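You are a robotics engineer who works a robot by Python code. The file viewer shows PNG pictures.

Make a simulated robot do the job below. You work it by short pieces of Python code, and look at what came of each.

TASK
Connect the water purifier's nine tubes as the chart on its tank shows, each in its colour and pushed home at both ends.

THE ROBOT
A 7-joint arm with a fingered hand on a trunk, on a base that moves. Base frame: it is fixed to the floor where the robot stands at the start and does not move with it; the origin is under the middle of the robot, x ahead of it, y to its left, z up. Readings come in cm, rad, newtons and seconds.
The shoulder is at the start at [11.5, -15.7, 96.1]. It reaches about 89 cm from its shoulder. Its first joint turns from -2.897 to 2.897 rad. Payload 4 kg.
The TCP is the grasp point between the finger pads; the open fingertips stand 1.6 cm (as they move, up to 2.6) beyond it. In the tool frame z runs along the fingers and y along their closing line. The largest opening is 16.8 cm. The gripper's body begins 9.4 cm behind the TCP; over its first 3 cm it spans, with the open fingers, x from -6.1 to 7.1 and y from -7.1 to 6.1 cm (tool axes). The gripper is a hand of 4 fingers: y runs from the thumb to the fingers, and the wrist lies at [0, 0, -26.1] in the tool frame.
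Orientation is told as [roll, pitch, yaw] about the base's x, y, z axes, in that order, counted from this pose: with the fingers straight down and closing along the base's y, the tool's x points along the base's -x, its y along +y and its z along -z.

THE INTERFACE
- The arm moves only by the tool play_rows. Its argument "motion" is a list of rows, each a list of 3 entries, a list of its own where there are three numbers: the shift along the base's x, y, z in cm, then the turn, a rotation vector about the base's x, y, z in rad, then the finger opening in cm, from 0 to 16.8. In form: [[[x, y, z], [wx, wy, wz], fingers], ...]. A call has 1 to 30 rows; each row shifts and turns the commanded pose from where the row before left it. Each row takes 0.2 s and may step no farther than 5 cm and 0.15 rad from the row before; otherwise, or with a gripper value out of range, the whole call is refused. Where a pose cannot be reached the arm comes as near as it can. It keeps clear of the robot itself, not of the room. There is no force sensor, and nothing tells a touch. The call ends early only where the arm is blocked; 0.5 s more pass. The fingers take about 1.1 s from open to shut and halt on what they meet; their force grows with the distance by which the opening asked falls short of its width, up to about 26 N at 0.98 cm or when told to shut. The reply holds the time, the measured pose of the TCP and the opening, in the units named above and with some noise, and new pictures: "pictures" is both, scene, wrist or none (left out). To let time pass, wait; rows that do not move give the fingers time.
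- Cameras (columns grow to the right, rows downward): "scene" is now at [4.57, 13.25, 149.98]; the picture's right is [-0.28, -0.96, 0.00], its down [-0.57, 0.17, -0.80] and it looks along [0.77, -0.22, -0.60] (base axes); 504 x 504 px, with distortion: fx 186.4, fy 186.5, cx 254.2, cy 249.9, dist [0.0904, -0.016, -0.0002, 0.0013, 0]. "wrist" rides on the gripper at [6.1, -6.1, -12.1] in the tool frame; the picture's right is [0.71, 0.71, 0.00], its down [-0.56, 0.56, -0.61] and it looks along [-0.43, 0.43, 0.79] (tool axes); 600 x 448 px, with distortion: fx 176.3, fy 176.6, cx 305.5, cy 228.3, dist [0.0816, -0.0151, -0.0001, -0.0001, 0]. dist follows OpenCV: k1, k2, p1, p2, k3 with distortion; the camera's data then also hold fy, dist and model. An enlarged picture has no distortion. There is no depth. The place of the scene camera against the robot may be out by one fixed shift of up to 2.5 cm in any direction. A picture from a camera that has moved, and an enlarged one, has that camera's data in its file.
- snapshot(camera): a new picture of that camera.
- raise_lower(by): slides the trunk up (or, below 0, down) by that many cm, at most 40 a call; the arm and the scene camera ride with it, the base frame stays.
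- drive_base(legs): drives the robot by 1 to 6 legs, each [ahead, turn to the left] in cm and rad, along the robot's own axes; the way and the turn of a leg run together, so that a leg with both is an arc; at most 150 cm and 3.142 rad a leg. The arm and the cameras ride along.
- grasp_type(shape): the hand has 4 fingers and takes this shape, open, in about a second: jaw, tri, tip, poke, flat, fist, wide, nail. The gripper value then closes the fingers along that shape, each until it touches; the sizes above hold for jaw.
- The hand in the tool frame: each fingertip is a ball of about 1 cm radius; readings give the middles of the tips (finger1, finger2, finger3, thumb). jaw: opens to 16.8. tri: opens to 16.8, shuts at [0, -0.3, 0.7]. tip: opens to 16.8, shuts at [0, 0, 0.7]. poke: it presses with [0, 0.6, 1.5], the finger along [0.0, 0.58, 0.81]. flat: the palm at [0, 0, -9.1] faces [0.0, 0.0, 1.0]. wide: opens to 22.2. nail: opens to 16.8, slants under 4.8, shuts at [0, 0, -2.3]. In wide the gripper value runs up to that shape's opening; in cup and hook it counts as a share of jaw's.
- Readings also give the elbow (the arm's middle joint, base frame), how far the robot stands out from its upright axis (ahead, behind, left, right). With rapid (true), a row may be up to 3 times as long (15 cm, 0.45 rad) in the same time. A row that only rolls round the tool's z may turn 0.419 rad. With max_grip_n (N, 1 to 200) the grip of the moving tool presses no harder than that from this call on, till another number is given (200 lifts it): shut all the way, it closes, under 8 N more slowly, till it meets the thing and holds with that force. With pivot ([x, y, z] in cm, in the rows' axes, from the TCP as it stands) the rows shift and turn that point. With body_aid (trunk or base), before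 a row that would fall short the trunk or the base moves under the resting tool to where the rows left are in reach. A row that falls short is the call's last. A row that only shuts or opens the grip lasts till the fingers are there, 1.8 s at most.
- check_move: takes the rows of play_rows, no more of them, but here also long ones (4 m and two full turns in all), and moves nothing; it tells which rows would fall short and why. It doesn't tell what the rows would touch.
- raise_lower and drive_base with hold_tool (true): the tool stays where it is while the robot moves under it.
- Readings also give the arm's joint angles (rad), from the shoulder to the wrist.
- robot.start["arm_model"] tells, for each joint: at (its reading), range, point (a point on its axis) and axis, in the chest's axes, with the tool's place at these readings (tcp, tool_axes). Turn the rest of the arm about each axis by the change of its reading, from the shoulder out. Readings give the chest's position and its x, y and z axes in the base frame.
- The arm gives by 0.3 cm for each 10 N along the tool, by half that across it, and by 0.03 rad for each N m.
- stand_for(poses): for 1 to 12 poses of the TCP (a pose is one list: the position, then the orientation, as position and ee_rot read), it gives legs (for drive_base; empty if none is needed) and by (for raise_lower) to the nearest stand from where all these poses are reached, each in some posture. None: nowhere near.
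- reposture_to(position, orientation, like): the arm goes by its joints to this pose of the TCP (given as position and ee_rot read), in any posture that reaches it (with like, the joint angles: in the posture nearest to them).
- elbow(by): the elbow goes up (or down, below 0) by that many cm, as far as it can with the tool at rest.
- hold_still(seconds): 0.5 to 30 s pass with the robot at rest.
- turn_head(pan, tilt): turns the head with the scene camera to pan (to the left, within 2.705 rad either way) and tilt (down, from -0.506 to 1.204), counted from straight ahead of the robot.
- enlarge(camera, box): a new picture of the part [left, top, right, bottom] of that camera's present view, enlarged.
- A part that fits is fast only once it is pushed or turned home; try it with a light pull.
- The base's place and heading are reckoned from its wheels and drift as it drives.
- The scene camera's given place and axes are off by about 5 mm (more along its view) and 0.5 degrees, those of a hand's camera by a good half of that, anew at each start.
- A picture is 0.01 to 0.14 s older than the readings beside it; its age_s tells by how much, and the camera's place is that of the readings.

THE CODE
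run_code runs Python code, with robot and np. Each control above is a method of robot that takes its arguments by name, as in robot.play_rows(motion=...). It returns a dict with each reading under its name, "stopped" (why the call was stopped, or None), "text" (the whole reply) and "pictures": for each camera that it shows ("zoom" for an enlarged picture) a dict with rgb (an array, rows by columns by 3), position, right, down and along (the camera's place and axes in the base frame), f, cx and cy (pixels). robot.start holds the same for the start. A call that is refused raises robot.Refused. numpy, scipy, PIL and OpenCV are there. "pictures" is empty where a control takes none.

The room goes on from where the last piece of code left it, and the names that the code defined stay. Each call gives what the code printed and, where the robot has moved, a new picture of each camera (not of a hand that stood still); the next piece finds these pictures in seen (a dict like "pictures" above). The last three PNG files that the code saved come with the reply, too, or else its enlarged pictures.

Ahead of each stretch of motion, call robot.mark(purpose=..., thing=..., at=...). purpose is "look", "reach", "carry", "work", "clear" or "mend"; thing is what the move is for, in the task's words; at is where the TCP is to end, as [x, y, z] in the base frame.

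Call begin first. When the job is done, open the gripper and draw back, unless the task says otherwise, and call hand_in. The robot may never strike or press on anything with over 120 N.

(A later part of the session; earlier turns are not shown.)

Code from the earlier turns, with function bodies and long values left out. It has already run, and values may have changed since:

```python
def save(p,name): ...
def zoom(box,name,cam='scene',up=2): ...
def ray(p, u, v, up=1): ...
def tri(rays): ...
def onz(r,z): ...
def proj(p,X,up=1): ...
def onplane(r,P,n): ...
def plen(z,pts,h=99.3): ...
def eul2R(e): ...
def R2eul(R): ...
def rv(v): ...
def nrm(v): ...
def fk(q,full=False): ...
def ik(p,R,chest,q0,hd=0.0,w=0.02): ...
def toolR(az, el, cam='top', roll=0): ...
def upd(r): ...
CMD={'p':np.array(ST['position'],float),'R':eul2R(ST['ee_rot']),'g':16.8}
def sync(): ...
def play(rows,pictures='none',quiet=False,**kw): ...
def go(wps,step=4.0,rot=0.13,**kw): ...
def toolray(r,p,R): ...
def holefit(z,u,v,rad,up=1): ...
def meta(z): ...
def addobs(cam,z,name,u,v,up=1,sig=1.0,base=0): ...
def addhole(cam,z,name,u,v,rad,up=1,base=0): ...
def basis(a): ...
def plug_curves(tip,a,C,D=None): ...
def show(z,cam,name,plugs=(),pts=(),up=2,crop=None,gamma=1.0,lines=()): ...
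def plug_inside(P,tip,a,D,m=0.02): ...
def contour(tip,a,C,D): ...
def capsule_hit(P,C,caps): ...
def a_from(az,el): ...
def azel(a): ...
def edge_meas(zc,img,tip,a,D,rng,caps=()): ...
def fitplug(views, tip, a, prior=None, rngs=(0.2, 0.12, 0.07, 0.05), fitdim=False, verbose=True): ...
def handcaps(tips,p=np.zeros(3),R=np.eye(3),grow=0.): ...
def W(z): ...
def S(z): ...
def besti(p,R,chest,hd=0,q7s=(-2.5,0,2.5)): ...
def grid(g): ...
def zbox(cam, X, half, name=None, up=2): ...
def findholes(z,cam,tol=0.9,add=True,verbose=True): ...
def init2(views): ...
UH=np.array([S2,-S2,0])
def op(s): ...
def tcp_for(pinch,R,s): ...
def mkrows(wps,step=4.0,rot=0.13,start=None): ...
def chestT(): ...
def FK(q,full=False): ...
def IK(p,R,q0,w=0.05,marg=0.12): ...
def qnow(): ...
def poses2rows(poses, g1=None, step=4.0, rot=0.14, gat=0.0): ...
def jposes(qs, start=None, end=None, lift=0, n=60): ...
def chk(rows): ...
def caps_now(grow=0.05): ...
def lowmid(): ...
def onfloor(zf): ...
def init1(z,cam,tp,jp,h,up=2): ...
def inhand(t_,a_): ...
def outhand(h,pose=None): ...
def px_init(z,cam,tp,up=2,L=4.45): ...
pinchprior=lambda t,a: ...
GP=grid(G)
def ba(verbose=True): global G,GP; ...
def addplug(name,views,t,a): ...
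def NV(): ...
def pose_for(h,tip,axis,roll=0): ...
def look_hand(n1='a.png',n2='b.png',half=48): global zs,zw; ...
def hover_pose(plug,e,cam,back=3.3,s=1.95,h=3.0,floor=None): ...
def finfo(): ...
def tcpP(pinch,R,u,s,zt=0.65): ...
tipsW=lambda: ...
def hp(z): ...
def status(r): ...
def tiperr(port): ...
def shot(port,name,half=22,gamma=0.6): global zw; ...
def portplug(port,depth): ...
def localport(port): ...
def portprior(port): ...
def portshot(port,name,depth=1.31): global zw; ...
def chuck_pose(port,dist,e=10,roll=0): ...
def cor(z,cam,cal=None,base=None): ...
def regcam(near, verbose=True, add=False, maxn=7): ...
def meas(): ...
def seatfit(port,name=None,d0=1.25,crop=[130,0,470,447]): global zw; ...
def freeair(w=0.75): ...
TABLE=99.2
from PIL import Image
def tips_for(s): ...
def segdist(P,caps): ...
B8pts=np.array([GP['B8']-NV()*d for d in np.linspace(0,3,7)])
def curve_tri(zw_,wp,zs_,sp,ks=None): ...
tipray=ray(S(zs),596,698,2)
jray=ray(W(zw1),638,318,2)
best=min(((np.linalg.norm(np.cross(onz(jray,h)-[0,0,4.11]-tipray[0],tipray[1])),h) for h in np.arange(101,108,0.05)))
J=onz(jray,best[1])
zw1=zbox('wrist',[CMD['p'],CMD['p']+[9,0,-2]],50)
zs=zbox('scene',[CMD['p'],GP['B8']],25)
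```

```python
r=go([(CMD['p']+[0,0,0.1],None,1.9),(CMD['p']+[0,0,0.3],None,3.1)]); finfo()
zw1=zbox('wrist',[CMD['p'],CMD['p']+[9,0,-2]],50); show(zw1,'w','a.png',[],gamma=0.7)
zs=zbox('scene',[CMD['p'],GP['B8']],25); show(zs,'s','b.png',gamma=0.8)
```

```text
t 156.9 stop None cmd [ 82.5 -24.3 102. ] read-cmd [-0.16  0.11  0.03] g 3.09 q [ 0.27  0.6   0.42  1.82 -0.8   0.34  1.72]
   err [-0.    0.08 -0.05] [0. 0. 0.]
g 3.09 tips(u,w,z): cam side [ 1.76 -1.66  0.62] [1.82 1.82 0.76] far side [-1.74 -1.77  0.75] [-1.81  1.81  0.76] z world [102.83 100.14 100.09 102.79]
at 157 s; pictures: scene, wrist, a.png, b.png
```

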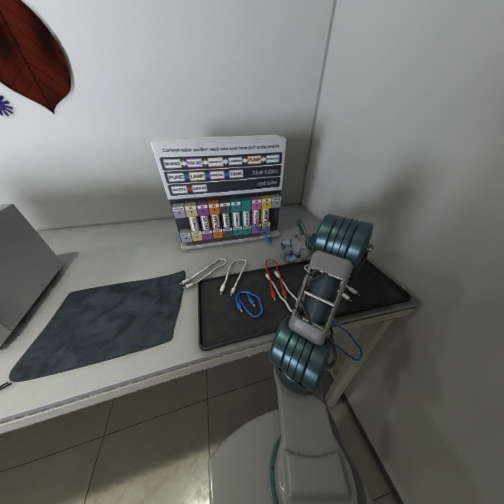

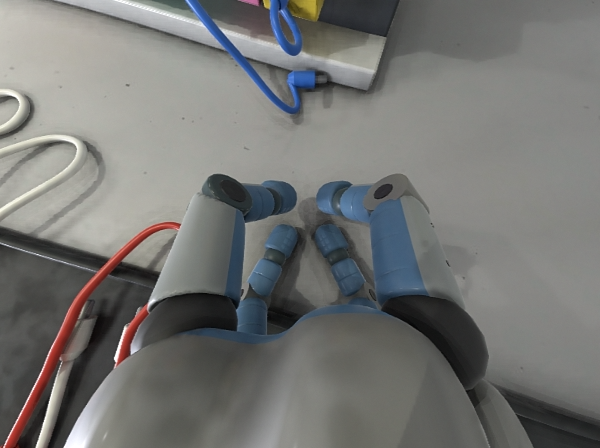

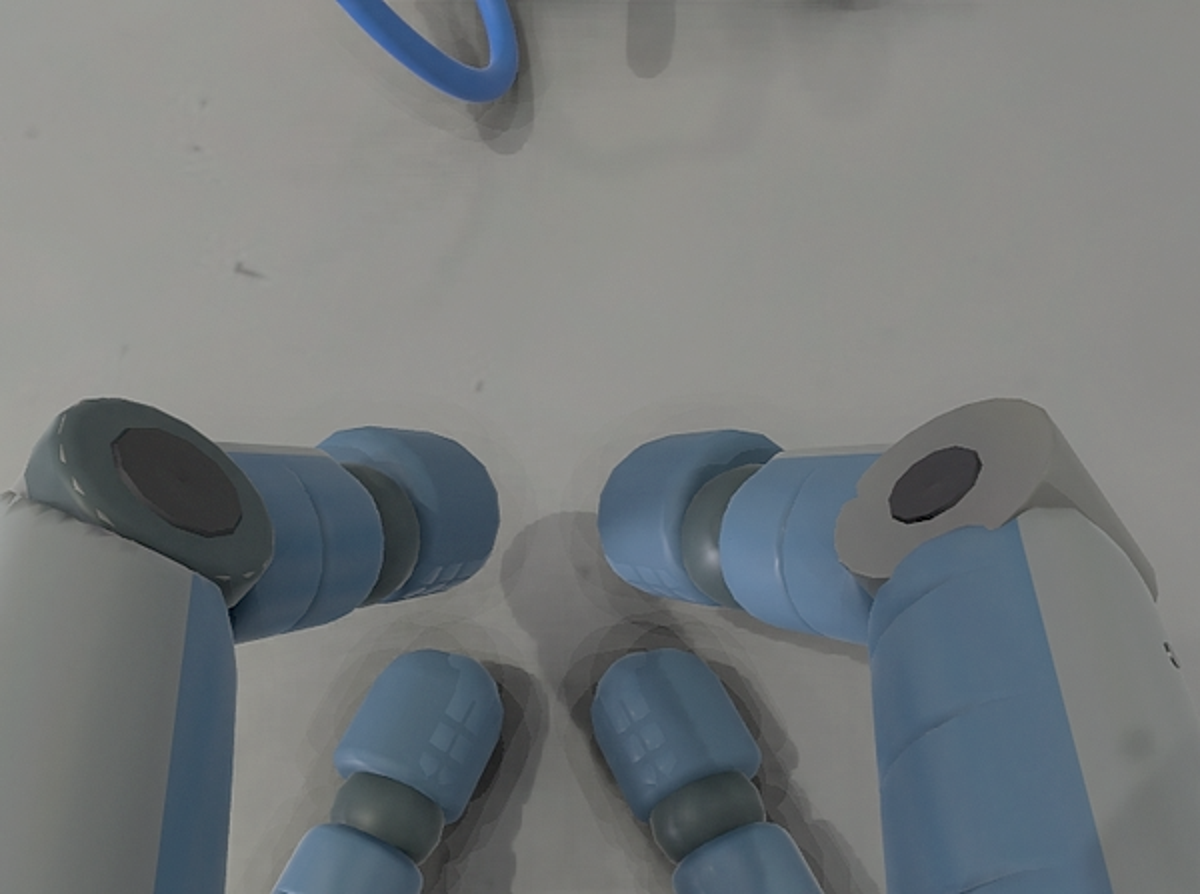

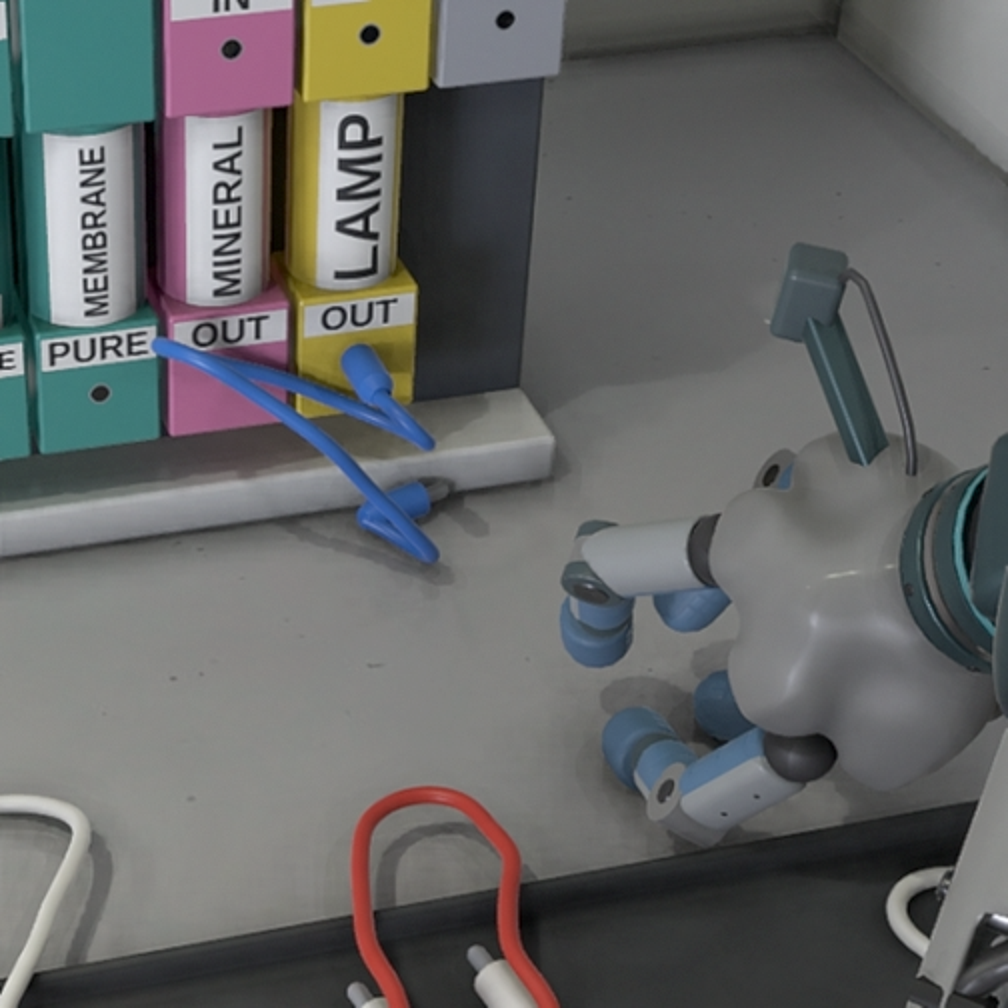

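```python
import os,glob
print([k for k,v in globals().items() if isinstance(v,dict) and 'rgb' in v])
print(sorted(glob.glob('*.png'),key=os.path.getmtime))
s0=robot.start['pictures']['scene']['rgb']; Image.fromarray(s0).crop((190,200,400,340)).resize((1260,840),Image.LANCZOS).save('a.png')
zw1=zbox('wrist',[GP['B8'],GP['B6'],[94,-24,99]],25); show(zw1,'w','b.png',[],gamma=0.7)
zs=zbox('scene',[GP['B8'],GP['B6'],[94,-24,99]],8); show(zs,'s','c.png',gamma=0.8)
```

```text
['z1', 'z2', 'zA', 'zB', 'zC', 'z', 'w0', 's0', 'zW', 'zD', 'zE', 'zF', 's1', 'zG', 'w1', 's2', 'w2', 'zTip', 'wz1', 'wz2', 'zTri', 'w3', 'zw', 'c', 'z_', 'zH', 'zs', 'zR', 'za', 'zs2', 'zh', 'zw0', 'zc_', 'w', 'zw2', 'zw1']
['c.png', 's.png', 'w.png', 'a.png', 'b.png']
at 157 s; pictures: a.png, b.png, c.png
```

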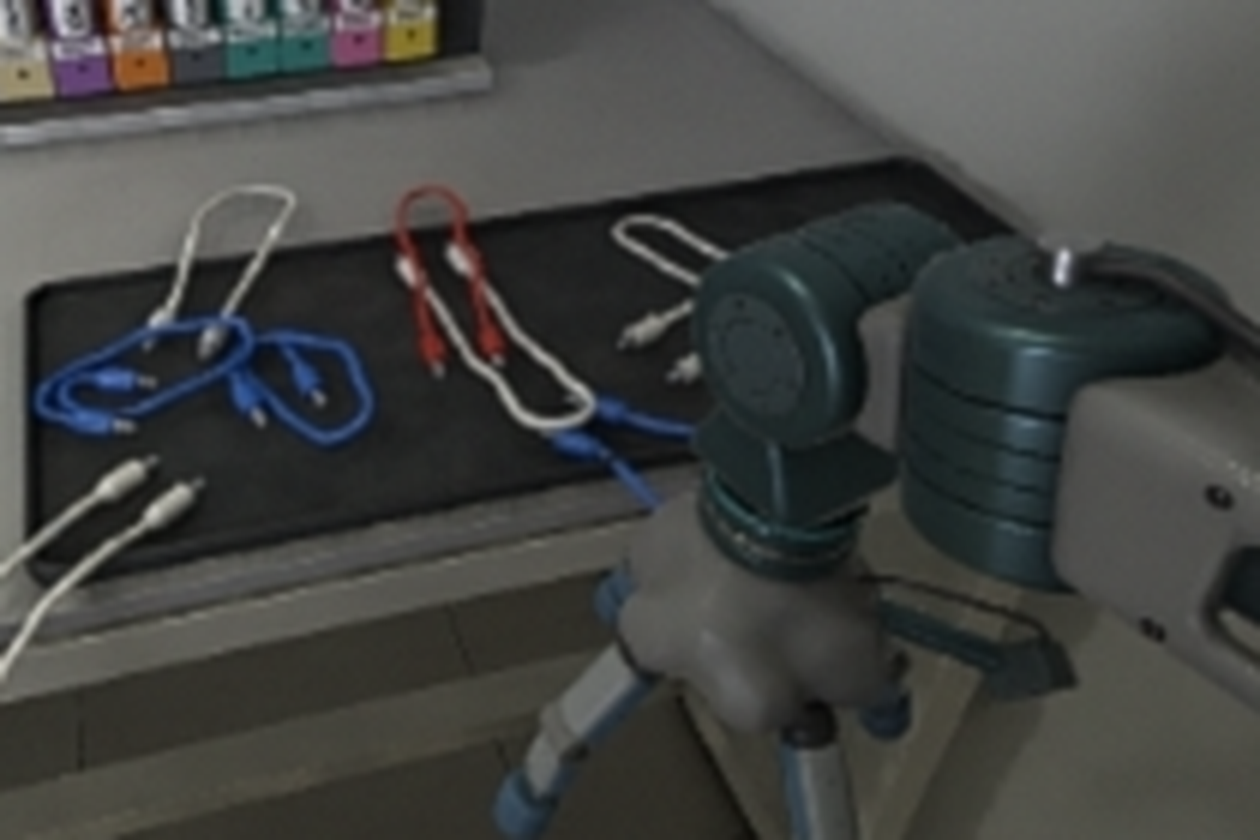

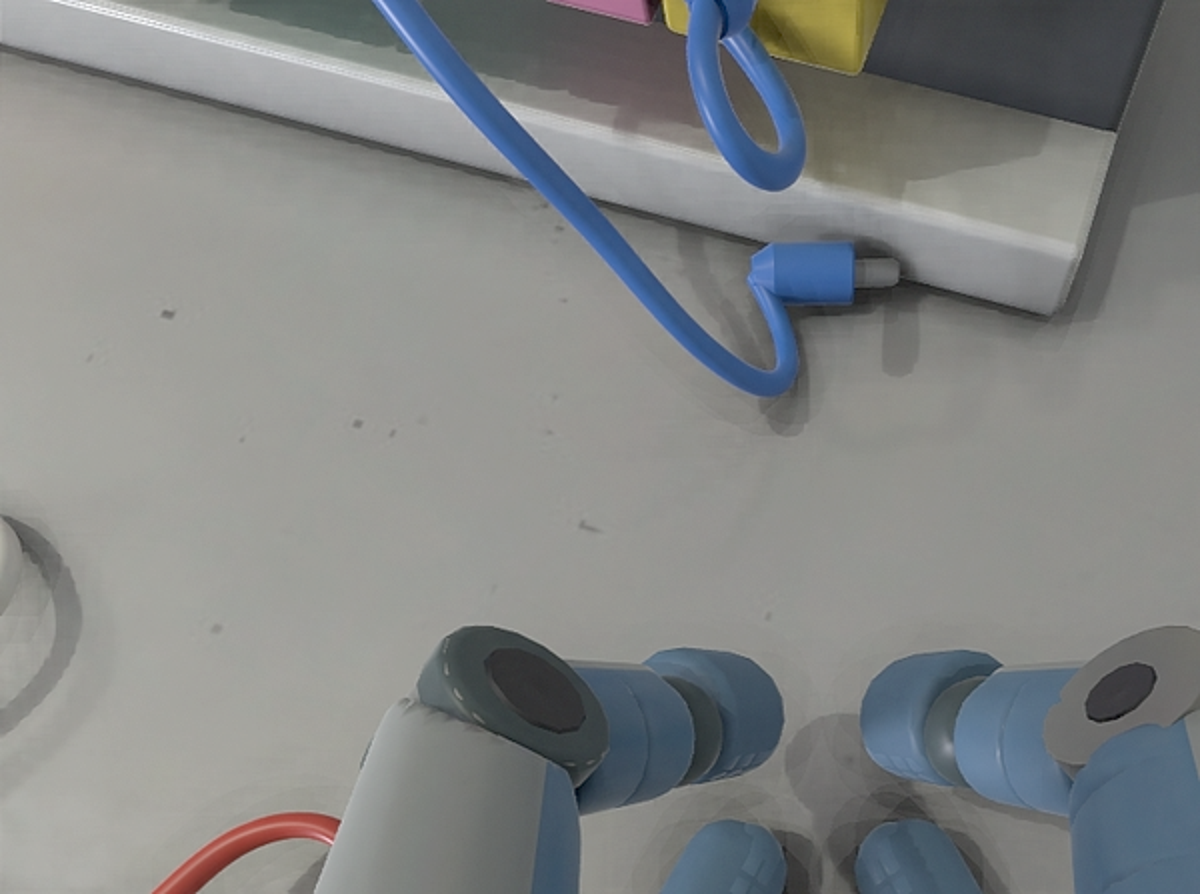

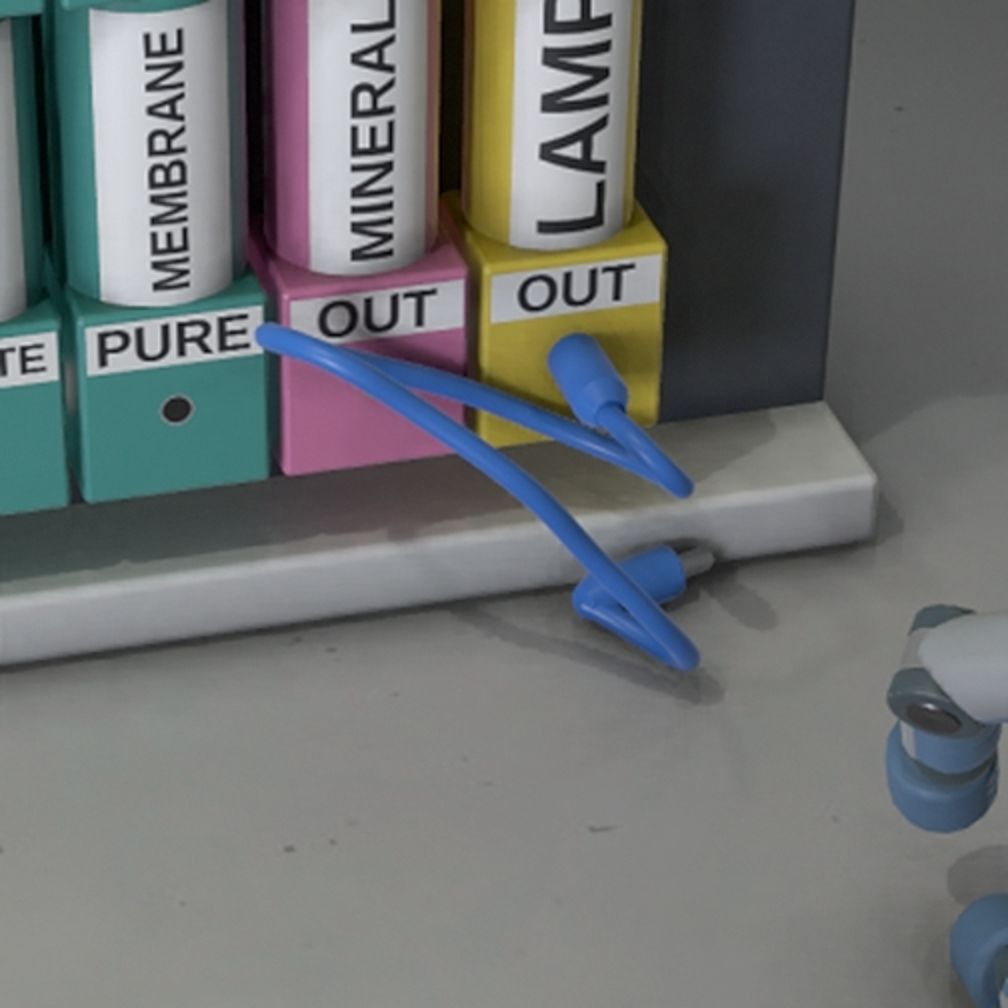

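```python
t3,a3=init2([(zw1,'w',(900,272),(752,272)),(zs,'s',(710,556),(578,603))])
t3,a3=fitplug([(zw1,'w')],t3,a3,prior=onfloor(TABLE))
curve_tri(zw1,[(765,295),(783,330),(786,365),(770,385),(740,372),(700,340),(650,285),(590,215),(520,150),(450,80),(390,5)],zs,[(585,603),(625,628),(660,652),(690,660),(670,628),(620,575),(560,520),(480,450),(400,398),(330,358),(268,338)])
print('first curl'); curve_tri(zw1,[(705,10),(705,80),(730,150),(775,178),(793,150),(775,90),(740,45)],zs,[(608,415),(645,448),(675,478),(683,490),(650,470),(600,445),(520,412),(400,372)])
for nm,pw,ps in [('B8 block lower right',(860,72),(660,424)),('B8 block lower left',(668,30),(486,448)),('plate top corner',(1075,255),(873,482)),('plate foot corner',(1050,314),(872,535))]:
    print(nm,tri([ray(W(zw1),*pw,2),ray(S(zs),*ps,2)]))
```

```text
init (array([ 98.55, -22.2 ,  99.79]), [0.04, 0.04]) (array([ 97.4 , -18.2 ,  99.84]), [0.05, 0.05]) 4.16
fit tip [ 98.35 -22.21 100.02] az,el [-75.6   2.1] n [88] med 0.48 sd [0.09 0.02 0.08] [0.84 0.73] {}
(765, 295) [(4, [96.9, -18.71, 99.75]), (45, [95.62, -19.17, 100.98])]
(783, 330) [(13, [96.43, -19.34, 99.25]), (38, [95.38, -19.69, 100.32])]
(786, 365) [(21, [95.27, -19.76, 99.32]), (33, [94.66, -19.96, 100.03])]
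(770, 385) [(24, [94.02, -19.68, 99.94]), (29, [93.68, -19.81, 100.27])]
(740, 372) [(20, [93.69, -19.0, 100.52]), (33, [93.04, -19.28, 101.22])]
(700, 340) [(12, [93.52, -18.11, 101.4]), (38, [92.61, -18.56, 102.31])]
(650, 285) [(0, [93.71, -16.99, 102.37]), (49, [92.55, -17.65, 103.51])]
(590, 215) [(62, [92.65, -16.64, 104.69])]
(520, 150) [(72, [92.46, -15.7, 105.81])]
(450, 80) [(81, [92.33, -14.9, 106.79])]
(390, 5) [(91, [92.58, -14.16, 107.52])]
first curl
(705, 10) [(0, [96.05, -18.27, 106.09]), (96, [98.28, -17.37, 104.76])]
(705, 80) [(14, [94.84, -18.61, 105.9]), (68, [95.72, -18.24, 105.28])]
(730, 150) [(32, [94.1, -19.25, 105.33]), (49, [94.47, -19.1, 105.05])]
(775, 178) [(37, [94.95, -19.85, 104.35]), (43, [95.07, -19.81, 104.24])]
(793, 150) [(31, [95.98, -19.95, 104.17]), (50, [96.46, -19.81, 103.83])]
(775, 90) [(14, [96.76, -19.36, 104.66]), (68, [97.78, -19.03, 103.96])]
(740, 45) [(4, [96.58, -18.73, 105.39]), (85, [98.22, -18.12, 104.32])]
B8 block lower right (array([ 98.79, -20.72, 103.87]), [0.06, 0.06])
B8 block lower left (array([ 98.86, -16.16, 103.89]), [0.03, 0.03])
plate top corner (array([ 98.77, -26.7 , 101.08]), [0.03, 0.03])
plate foot corner (array([ 98.28, -26.56,  99.79]), [0.04, 0.04])
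at 157 s; pictures: none, as the robot has not moved
```

```python
tube=np.array([(97.35,-18.2,99.85),(96.4,-19.1,99.6),(95.3,-19.7,99.55),(94.0,-19.7,100.0),(93.2,-19.2,101.1),(92.6,-18.5,102.3),(92.55,-17.65,103.5),(92.65,-16.6,104.7),(92.5,-15.7,105.8),(92.3,-14.9,106.8),(92.6,-14.2,107.5),(93.5,-13,108.3)])
curl=np.array([(96.05,-18.27,106.1),(94.84,-18.61,105.9),(94.2,-19.2,105.2),(95,-19.85,104.3),(96.46,-19.81,103.83),(97.78,-19.03,103.96),(98.2,-18.1,104.3)])
def dens(P,n=60):
    L=np.r_[0,np.cumsum(np.linalg.norm(np.diff(P,axis=0),axis=1))]; s_=np.linspace(0,L[-1],n); return np.stack([np.interp(s_,L,P[:,k]) for k in range(3)],1)
tb,cu=dens(tube),dens(curl,30); pl=np.array([t3-a3*d for d in np.linspace(1.3,3.6,6)])
res=[]
for az in (-5,5,15):
  for e in (37,42,47):
    R=toolR(az,e,'top'); u=R@UH; s=1.7; pinch=np.array([94.1,-19.7,TABLE+0.95]); pg=tcpP(pinch,R,u,s)
    caps=handcaps(tips_for(s),pg,R); fin=[(segdist(tb,caps)-.3).min(),(segdist(cu,caps)-.3).min(),(segdist(pl,caps)-.7).min(),(segdist(B8pts,caps)-.7).min()]
    best=None
    for dy in (-2.5,-1.5,-0.7,0,0.7):
      for dz in (0.3,1,2,3):
        c=min((segdist(np.r_[tb,cu],handcaps(tips_for(s),pg+f*np.array([-5,dy,dz]),R))-.3).min() for f in np.linspace(0,1,11))
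        if best is None or c>best[0]: best=(round(c,2),dy,dz)
    print(az,e,np.round(fin,2),best)
```

```text
-5 37 [0.17 0.42 1.43 0.08] (np.float64(-0.29), -1.5, 1)
-5 42 [ 0.26  0.42  1.17 -0.03] (np.float64(-0.28), -1.5, 1)
-5 47 [ 0.26  0.39  0.91 -0.04] (np.float64(-0.28), -1.5, 1)
5 37 [-0.2   0.34  1.56  0.4 ] (np.float64(-0.25), -2.5, 0.3)
5 42 [0.18 0.4  1.28 0.29] (np.float64(-0.25), -2.5, 0.3)
5 47 [0.18 0.48 1.   0.25] (np.float64(-0.28), -2.5, 0.3)
15 37 [-0.25  0.    1.42  0.73] (np.float64(-0.36), -1.5, 3)
15 42 [-0.18  0.05  1.15  0.63] (np.float64(-0.36), -1.5, 3)
15 47 [0.08 0.13 0.88 0.58] (np.float64(-0.35), -1.5, 3)
at 157 s; pictures: none, as the robot has not moved
```

```python
from scipy.optimize import minimize
R=toolR(3,44,'top'); u=R@UH; s=1.7; pinch=np.array([94.1,-19.7,TABLE+0.95]); pg=tcpP(pinch,R,u,s)
obst=np.r_[tb,cu]; caps0=handcaps(tips_for(s),pg,R)
def clr(off): return (segdist(obst-off,caps0)-.3).min()
path=[]
for dx in np.arange(0,-6.1,-0.75):
    g=[(min(clr(np.array([dx,dy,dz])),0.3)-0.03*np.hypot(dy-(path[-1][1] if path else 0),dz-(path[-1][2] if path else 0)),dy,dz) for dy in np.arange(-3,1.1,0.25) for dz in np.arange(0,3.1,0.25)]
    c,dy,dz=max(g); path.append((dx,dy,dz)); print(dx,dy,dz,round(clr(np.array(path[-1])),2))
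```

```text
0.0 0.0 0.0 0.2
-0.75 -3.0 3.0 0.36
-1.5 -3.0 3.0 0.2
-2.25 -3.0 3.0 0.25
-3.0 -3.0 3.0 0.51
-3.75 -3.0 3.0 0.94
-4.5 -3.0 3.0 1.5
-5.25 -3.0 3.0 2.14
-6.0 -3.0 3.0 2.81
at 157 s; pictures: none, as the robot has not moved
```

```python
dys=np.arange(-3,1.1,0.25); dzs=np.arange(0,3.1,0.25); dxs=np.arange(0,-6.1,-0.5)
C=np.array([[[clr(np.array([dx,dy,dz])) for dz in dzs] for dy in dys] for dx in dxs])
cost=np.maximum(0,0.25-C)**2*10; V=np.full(C.shape,1e9); V[0,12,0]=0; B_={}
for i in range(1,len(dxs)):
    for j in range(len(dys)):
        for k in range(len(dzs)):
            for dj in (-2,-1,0,1,2):
                for dk in (-2,-1,0,1,2):
                    if 0<=j+dj<len(dys) and 0<=k+dk<len(dzs):
                        v=V[i-1,j+dj,k+dk]+cost[i,j,k]+0.004*(dj*dj+dk*dk)
                        if v<V[i,j,k]: V[i,j,k]=v; B_[i,j,k]=(j+dj,k+dk)
j,k=np.unravel_index(V[-1].argmin(),V[-1].shape); pth=[]
for i in range(len(dxs)-1,-1,-1):
    pth.append((dxs[i],dys[j],dzs[k])); print(pth[-1],round(C[i,j,k],2))
    if i: j,k=B_[i,j,k]
```

```text
(np.float64(-6.0), np.float64(-2.25), np.float64(0.25)) 1.42
(np.float64(-5.5), np.float64(-2.25), np.float64(0.25)) 1.04
(np.float64(-5.0), np.float64(-2.25), np.float64(0.25)) 0.71
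(np.float64(-4.5), np.float64(-2.25), np.float64(0.25)) 0.46
(np.float64(-4.0), np.float64(-2.25), np.float64(0.25)) 0.32
(np.float64(-3.5), np.float64(-2.25), np.float64(0.25)) 0.29
(np.float64(-3.0), np.float64(-2.0), np.float64(0.25)) 0.2
(np.float64(-2.5), np.float64(-1.5), np.float64(0.0)) 0.04
(np.float64(-2.0), np.float64(-1.0), np.float64(0.0)) 0.14
(np.float64(-1.5), np.float64(-0.5), np.float64(0.0)) -0.05
(np.float64(-1.0), np.float64(-0.25), np.float64(0.0)) -0.04
(np.float64(-0.5), np.float64(0.0), np.float64(0.0)) 0.1
(np.float64(0.0), np.float64(0.0), np.float64(0.0)) 0.2
at 157 s; pictures: none, as the robot has not moved
```

```python
robot.mark(purpose='mend',thing='blue tube, behind its second plug',at=pg.round(1).tolist())
r=go([(pg+[-3.4,-2.25,0.35],R,2.8,3),(pg+[-1.5,-0.5,0.15],None,None,1.5),(pg+[0,0,-0.1],None,None,1.5)]); finfo()
zw1=zbox('wrist',[pinch,t3],50); show(zw1,'w','a.png',[(t3,a3)],pts=[lowmid()],gamma=0.7)
zs=zbox('scene',[pg],22); show(zs,'s','b.png',gamma=0.8)
```

```text
t 159.3 stop None cmd [ 94.81 -19.66 101.72] read-cmd [-0.08  0.28  0.01] g 2.86 q [ 0.08  0.43  0.59  1.49 -0.43  0.31  2.07]
   err [ 0.02  0.28 -0.19] [ 0. -0.  0.]
g 2.86 tips(u,w,z): cam side [ 1.63 -1.64  0.7 ] [1.73 1.69 0.72] far side [-1.56 -1.63  0.57] [-1.66  1.65  0.69] z world [102.22 100.01  99.86 102.28]
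at 159 s; pictures: scene, wrist, a.png, b.png
```

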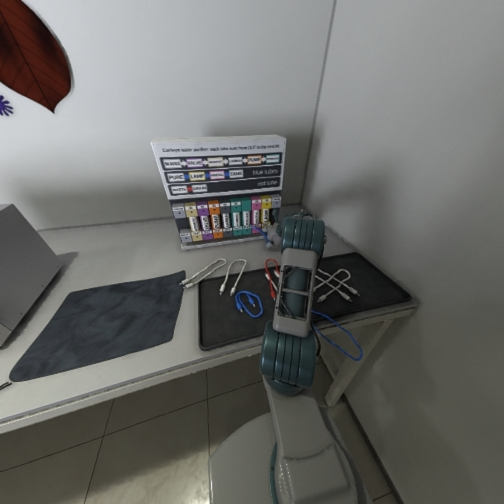

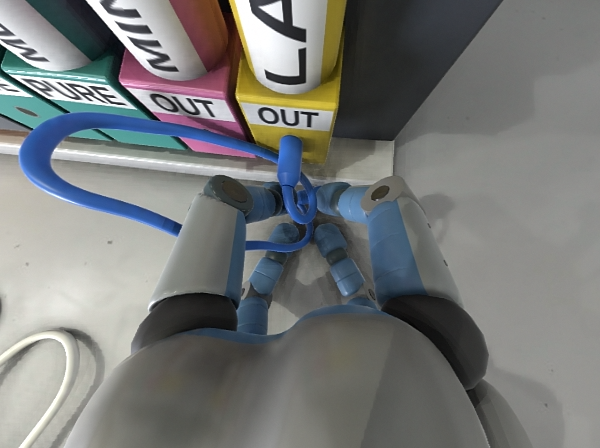

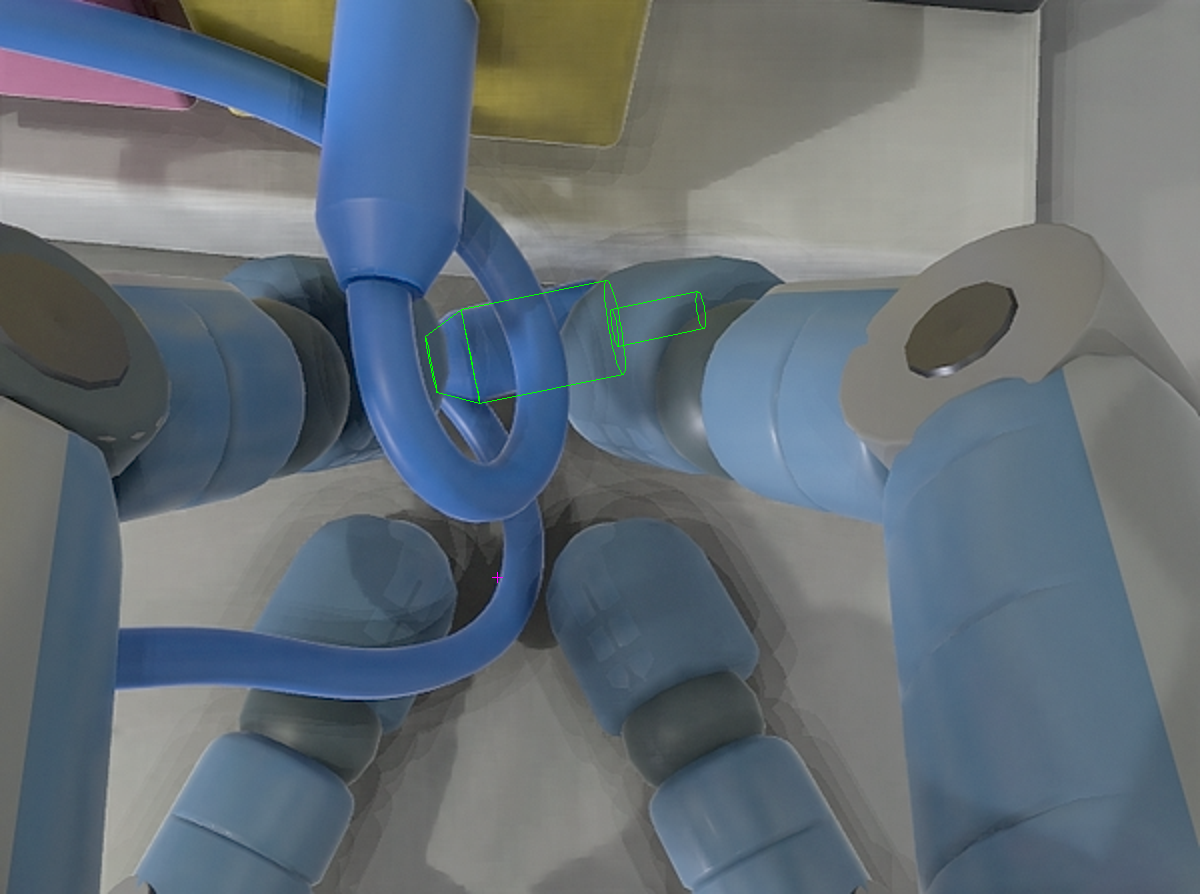

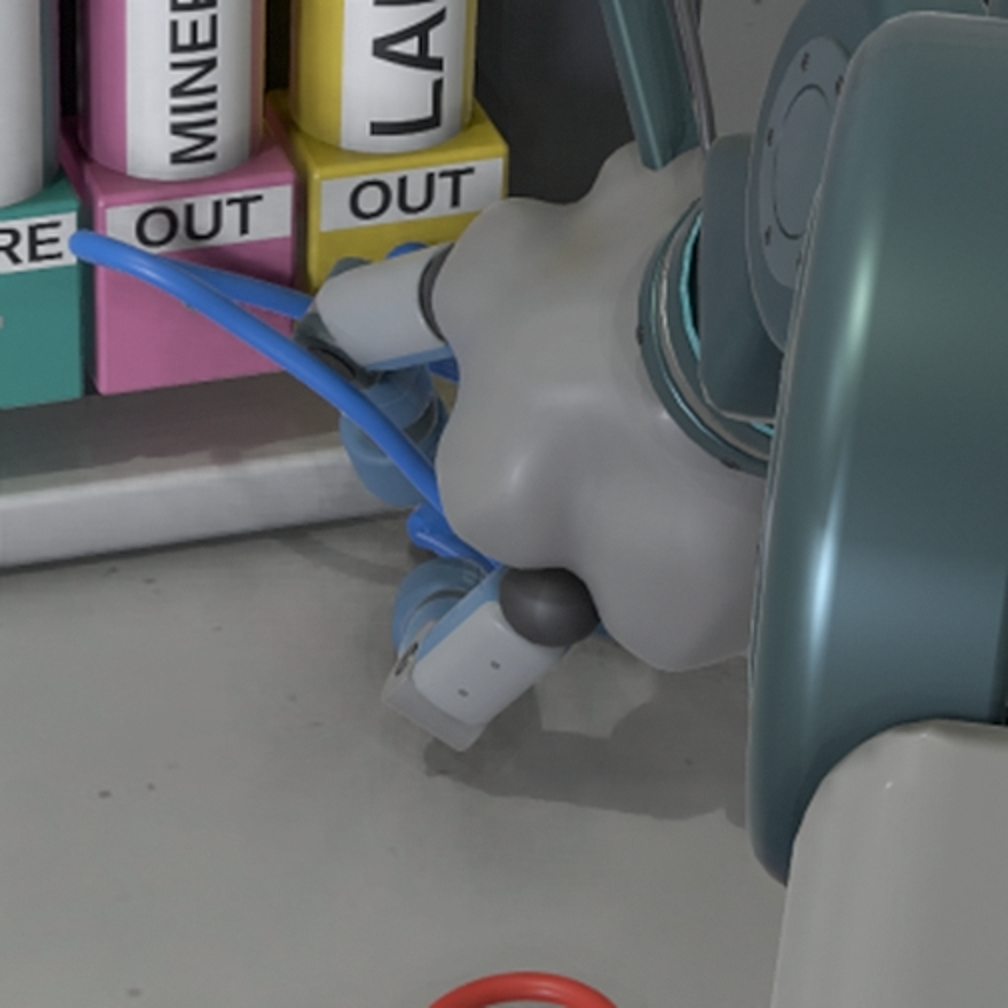

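```python
p0=CMD['p'].copy()
r=go([(p0+[-0.05,-0.25,-0.1],None,1.9),(p0+[-0.2,-0.3,-0.35],None,1.0),(p0+[-0.3,-0.3,-0.55],None,0.0),(None,None,0.0)],max_grip_n=12); finfo()
zw1=zbox('wrist',[pinch,t3],50); show(zw1,'w','a.png',[],pts=[lowmid()],gamma=0.7)
```

```text
t 160.5 stop None cmd [ 94.51 -19.96 101.17] read-cmd [-0.09  0.17  0.2 ] g 0.01 q [ 0.09  0.44  0.59  1.51 -0.43  0.3   2.06]
   err [-0.01 -0.02  0.03] [-0.   -0.01  0.  ]
g 0.01 tips(u,w,z): cam side [ 0.8  -0.71  0.83] [0.74 0.69 0.82] far side [-1.07 -1.15  0.66] [-0.91  0.98  0.84] z world [101.2   99.97  99.95 101.15]
at 161 s; pictures: scene, wrist, a.png
```

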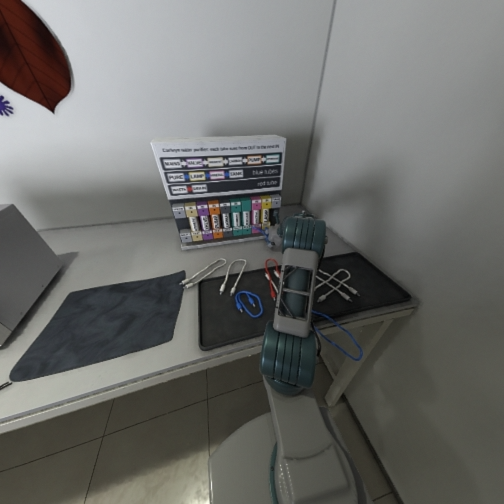

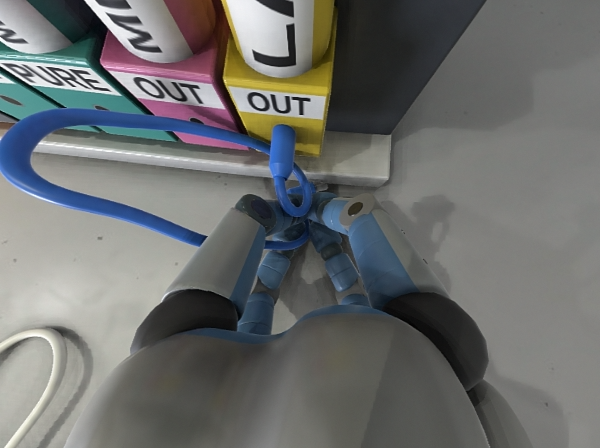

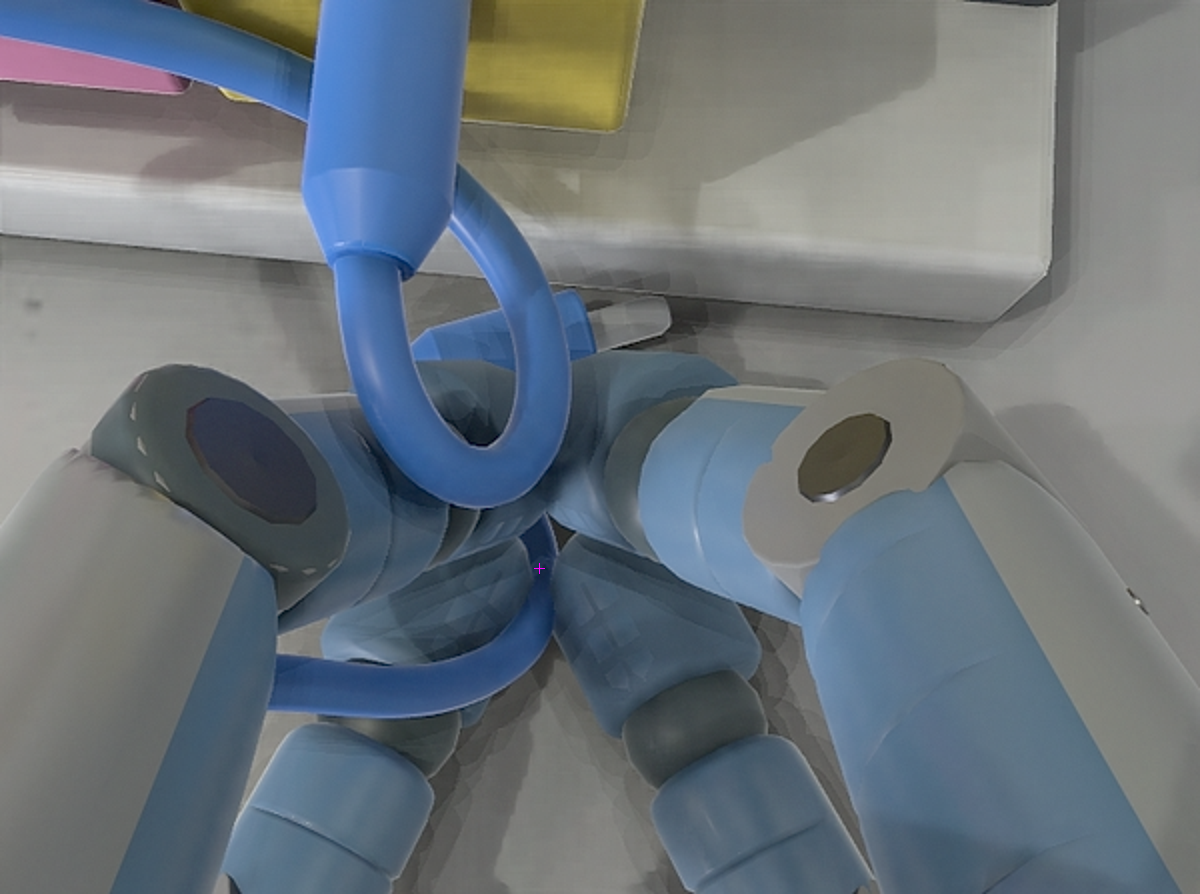

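```python
TABLE=99.12
robot.mark(purpose='mend',thing='blue tube, second plug',at=[93.5,-25.8,106.2])
r=go([([90.5,-20.6,101.7],None,None,1.5),([90.3,-23.5,104],None,None,1.9),([91.8,-25.6,106.0],None,None,1.7),([93.5,-25.8,106.2],None,None,1.0)]); finfo()
zw1=zbox('wrist',[CMD['p'],CMD['p']+[4,0,-6]],45); show(zw1,'w','a.png',[],pts=[lowmid()],gamma=0.7)
zs=zbox('scene',[CMD['p']],22); show(zs,'s','b.png',gamma=0.8)
```

```text
t 162.9 stop None cmd [ 93.5 -25.8 106.2] read-cmd [-0.18 -0.01  0.03] g 0.0 q [ 0.21  0.41  0.59  1.33 -0.54  0.48  2.11]
   err [-0.1   0.19 -0.02] [-0.   -0.    0.01]
g 0.0 tips(u,w,z): cam side [ 0.66 -0.65  0.88] [0.62 0.55 0.82] far side [-0.87 -0.93  0.78] [-0.85  0.91  0.72] z world [106.03 105.   105.05 106.04]
at 164 s; pictures: scene, wrist, a.png, b.png
```

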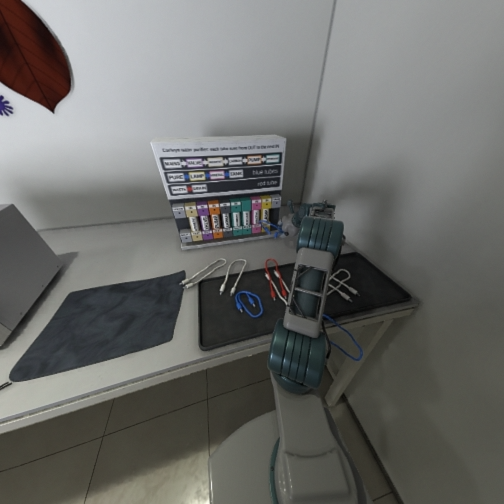

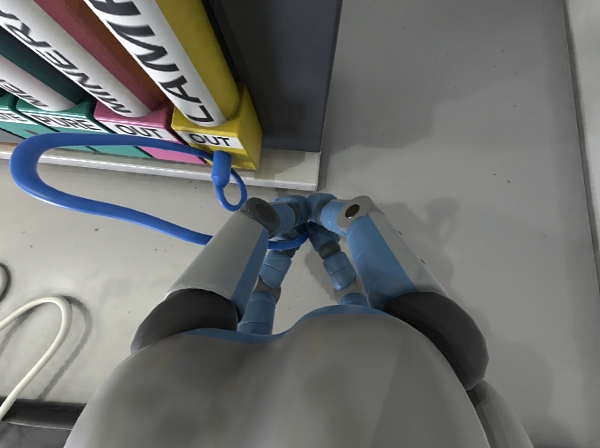

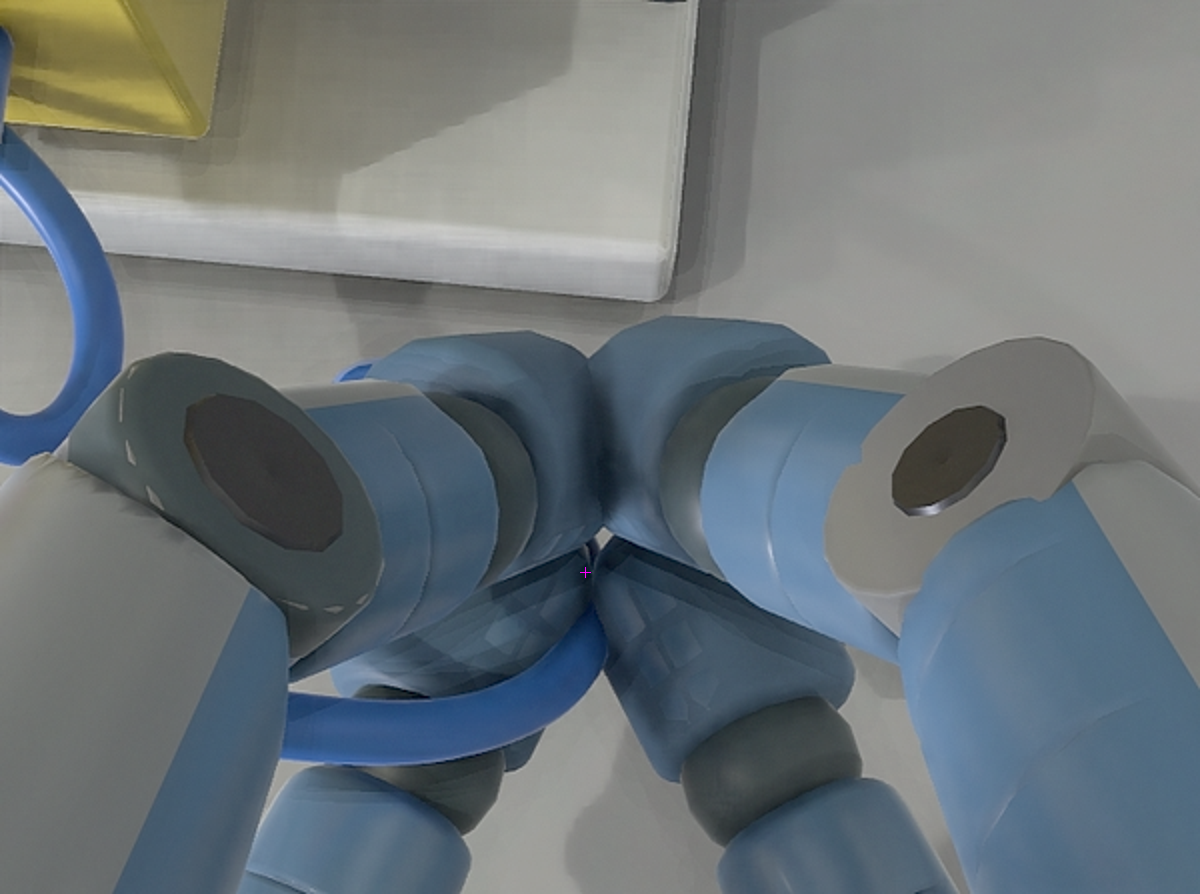

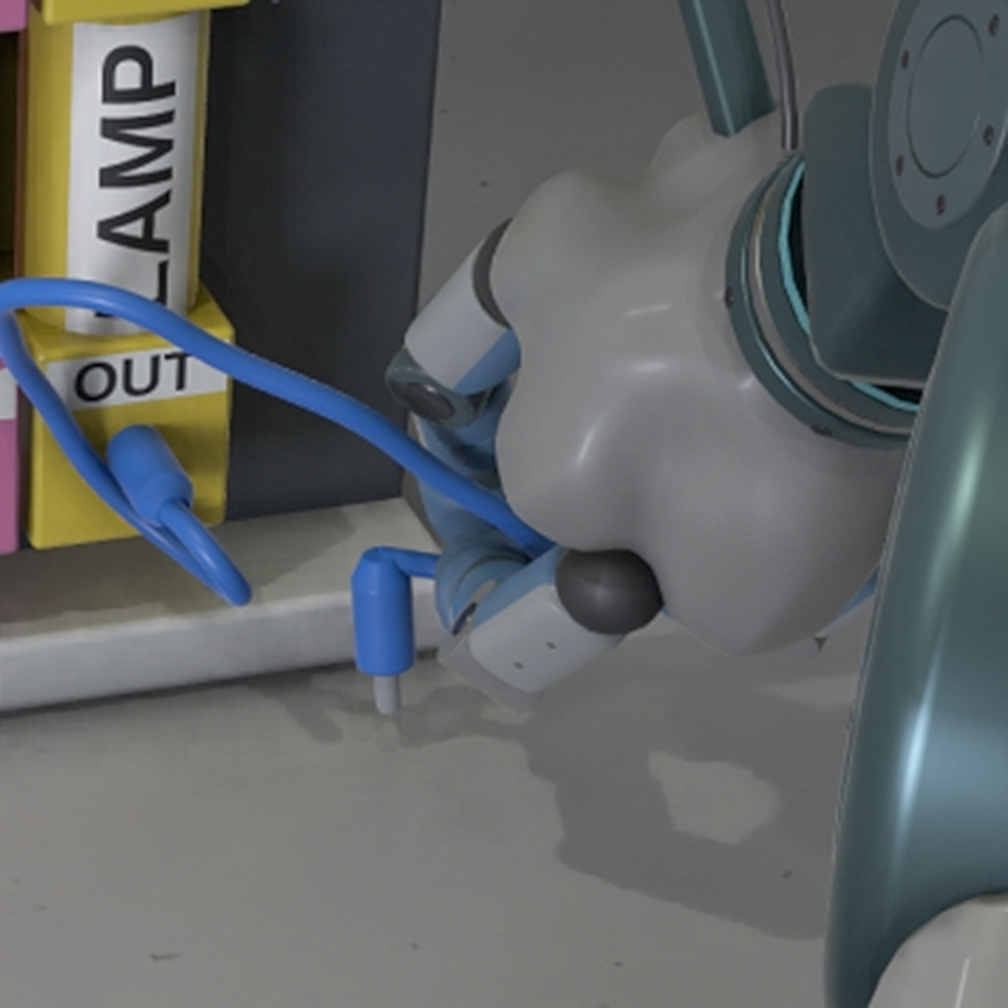

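```python
J,e_=tri([ray(W(zw1),362,385,2),ray(S(zs),378,556,2)]); print(J,e_,'rel',J-CMD['p'])
tipray=ray(S(zs),387,708,2); print([ (h,onz(tipray,h).round(2)) for h in (99.3,99.8,100.3,100.8)],[ (h,onz(ray(S(zs),378,556,2),h+4.11).round(2)) for h in (99.3,99.8,100.3,100.8)])
```

```text
[ 95.44 -22.98 104.49] [0.18, 0.18] rel [ 1.94  2.82 -1.71]
[(99.3, array([ 96.61, -24.23,  99.3 ])), (99.8, array([ 95.91, -23.91,  99.8 ])), (100.3, array([ 95.21, -23.59, 100.3 ])), (100.8, array([ 94.51, -23.27, 100.8 ]))] [(99.3, array([ 96.91, -23.82, 103.41])), (99.8, array([ 96.15, -23.48, 103.91])), (100.3, array([ 95.39, -23.14, 104.41])), (100.8, array([ 94.63, -22.8 , 104.91]))]
at 164 s; pictures: none, as the robot has not moved
```

```python
robot.mark(purpose='mend',thing='blue tube, second plug',at=[91.1,-23.8,101.5])
r=go([([95.7,-24.35,105.7],None,None,1.0),([95.7,-24.35,105.4],None,None),([95.1,-24.25,104.85],None,None),([94.0,-24.1,104.4],None,None),([92.8,-24.0,103.5],None,None),([91.8,-23.9,102.4],None,None),([91.1,-23.8,101.5],None,None)]); finfo()
zw1=zbox('wrist',[CMD['p'],CMD['p']+[7,2,-2]],45); show(zw1,'w','a.png',[],pts=[lowmid()],gamma=0.7)
zs=zbox('scene',[CMD['p']+[3,2,0]],22); show(zs,'s','b.png',gamma=0.8)
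```

```text
t 166.4 stop None cmd [ 91.1 -23.8 101.5] read-cmd [-0.01  0.05  0.02] g 0.0 q [ 0.15  0.48  0.54  1.59 -0.5   0.29  1.99]
   err [-0.07  0.09 -0.04] [-0. -0.  0.]
g 0.0 tips(u,w,z): cam side [ 0.66 -0.71  1.  ] [0.62 0.55 0.82] far side [-1.   -1.    0.76] [-0.9   0.84  0.75] z world [101.25 100.22 100.3  101.35]
at 167 s; pictures: scene, wrist, a.png, b.png
```

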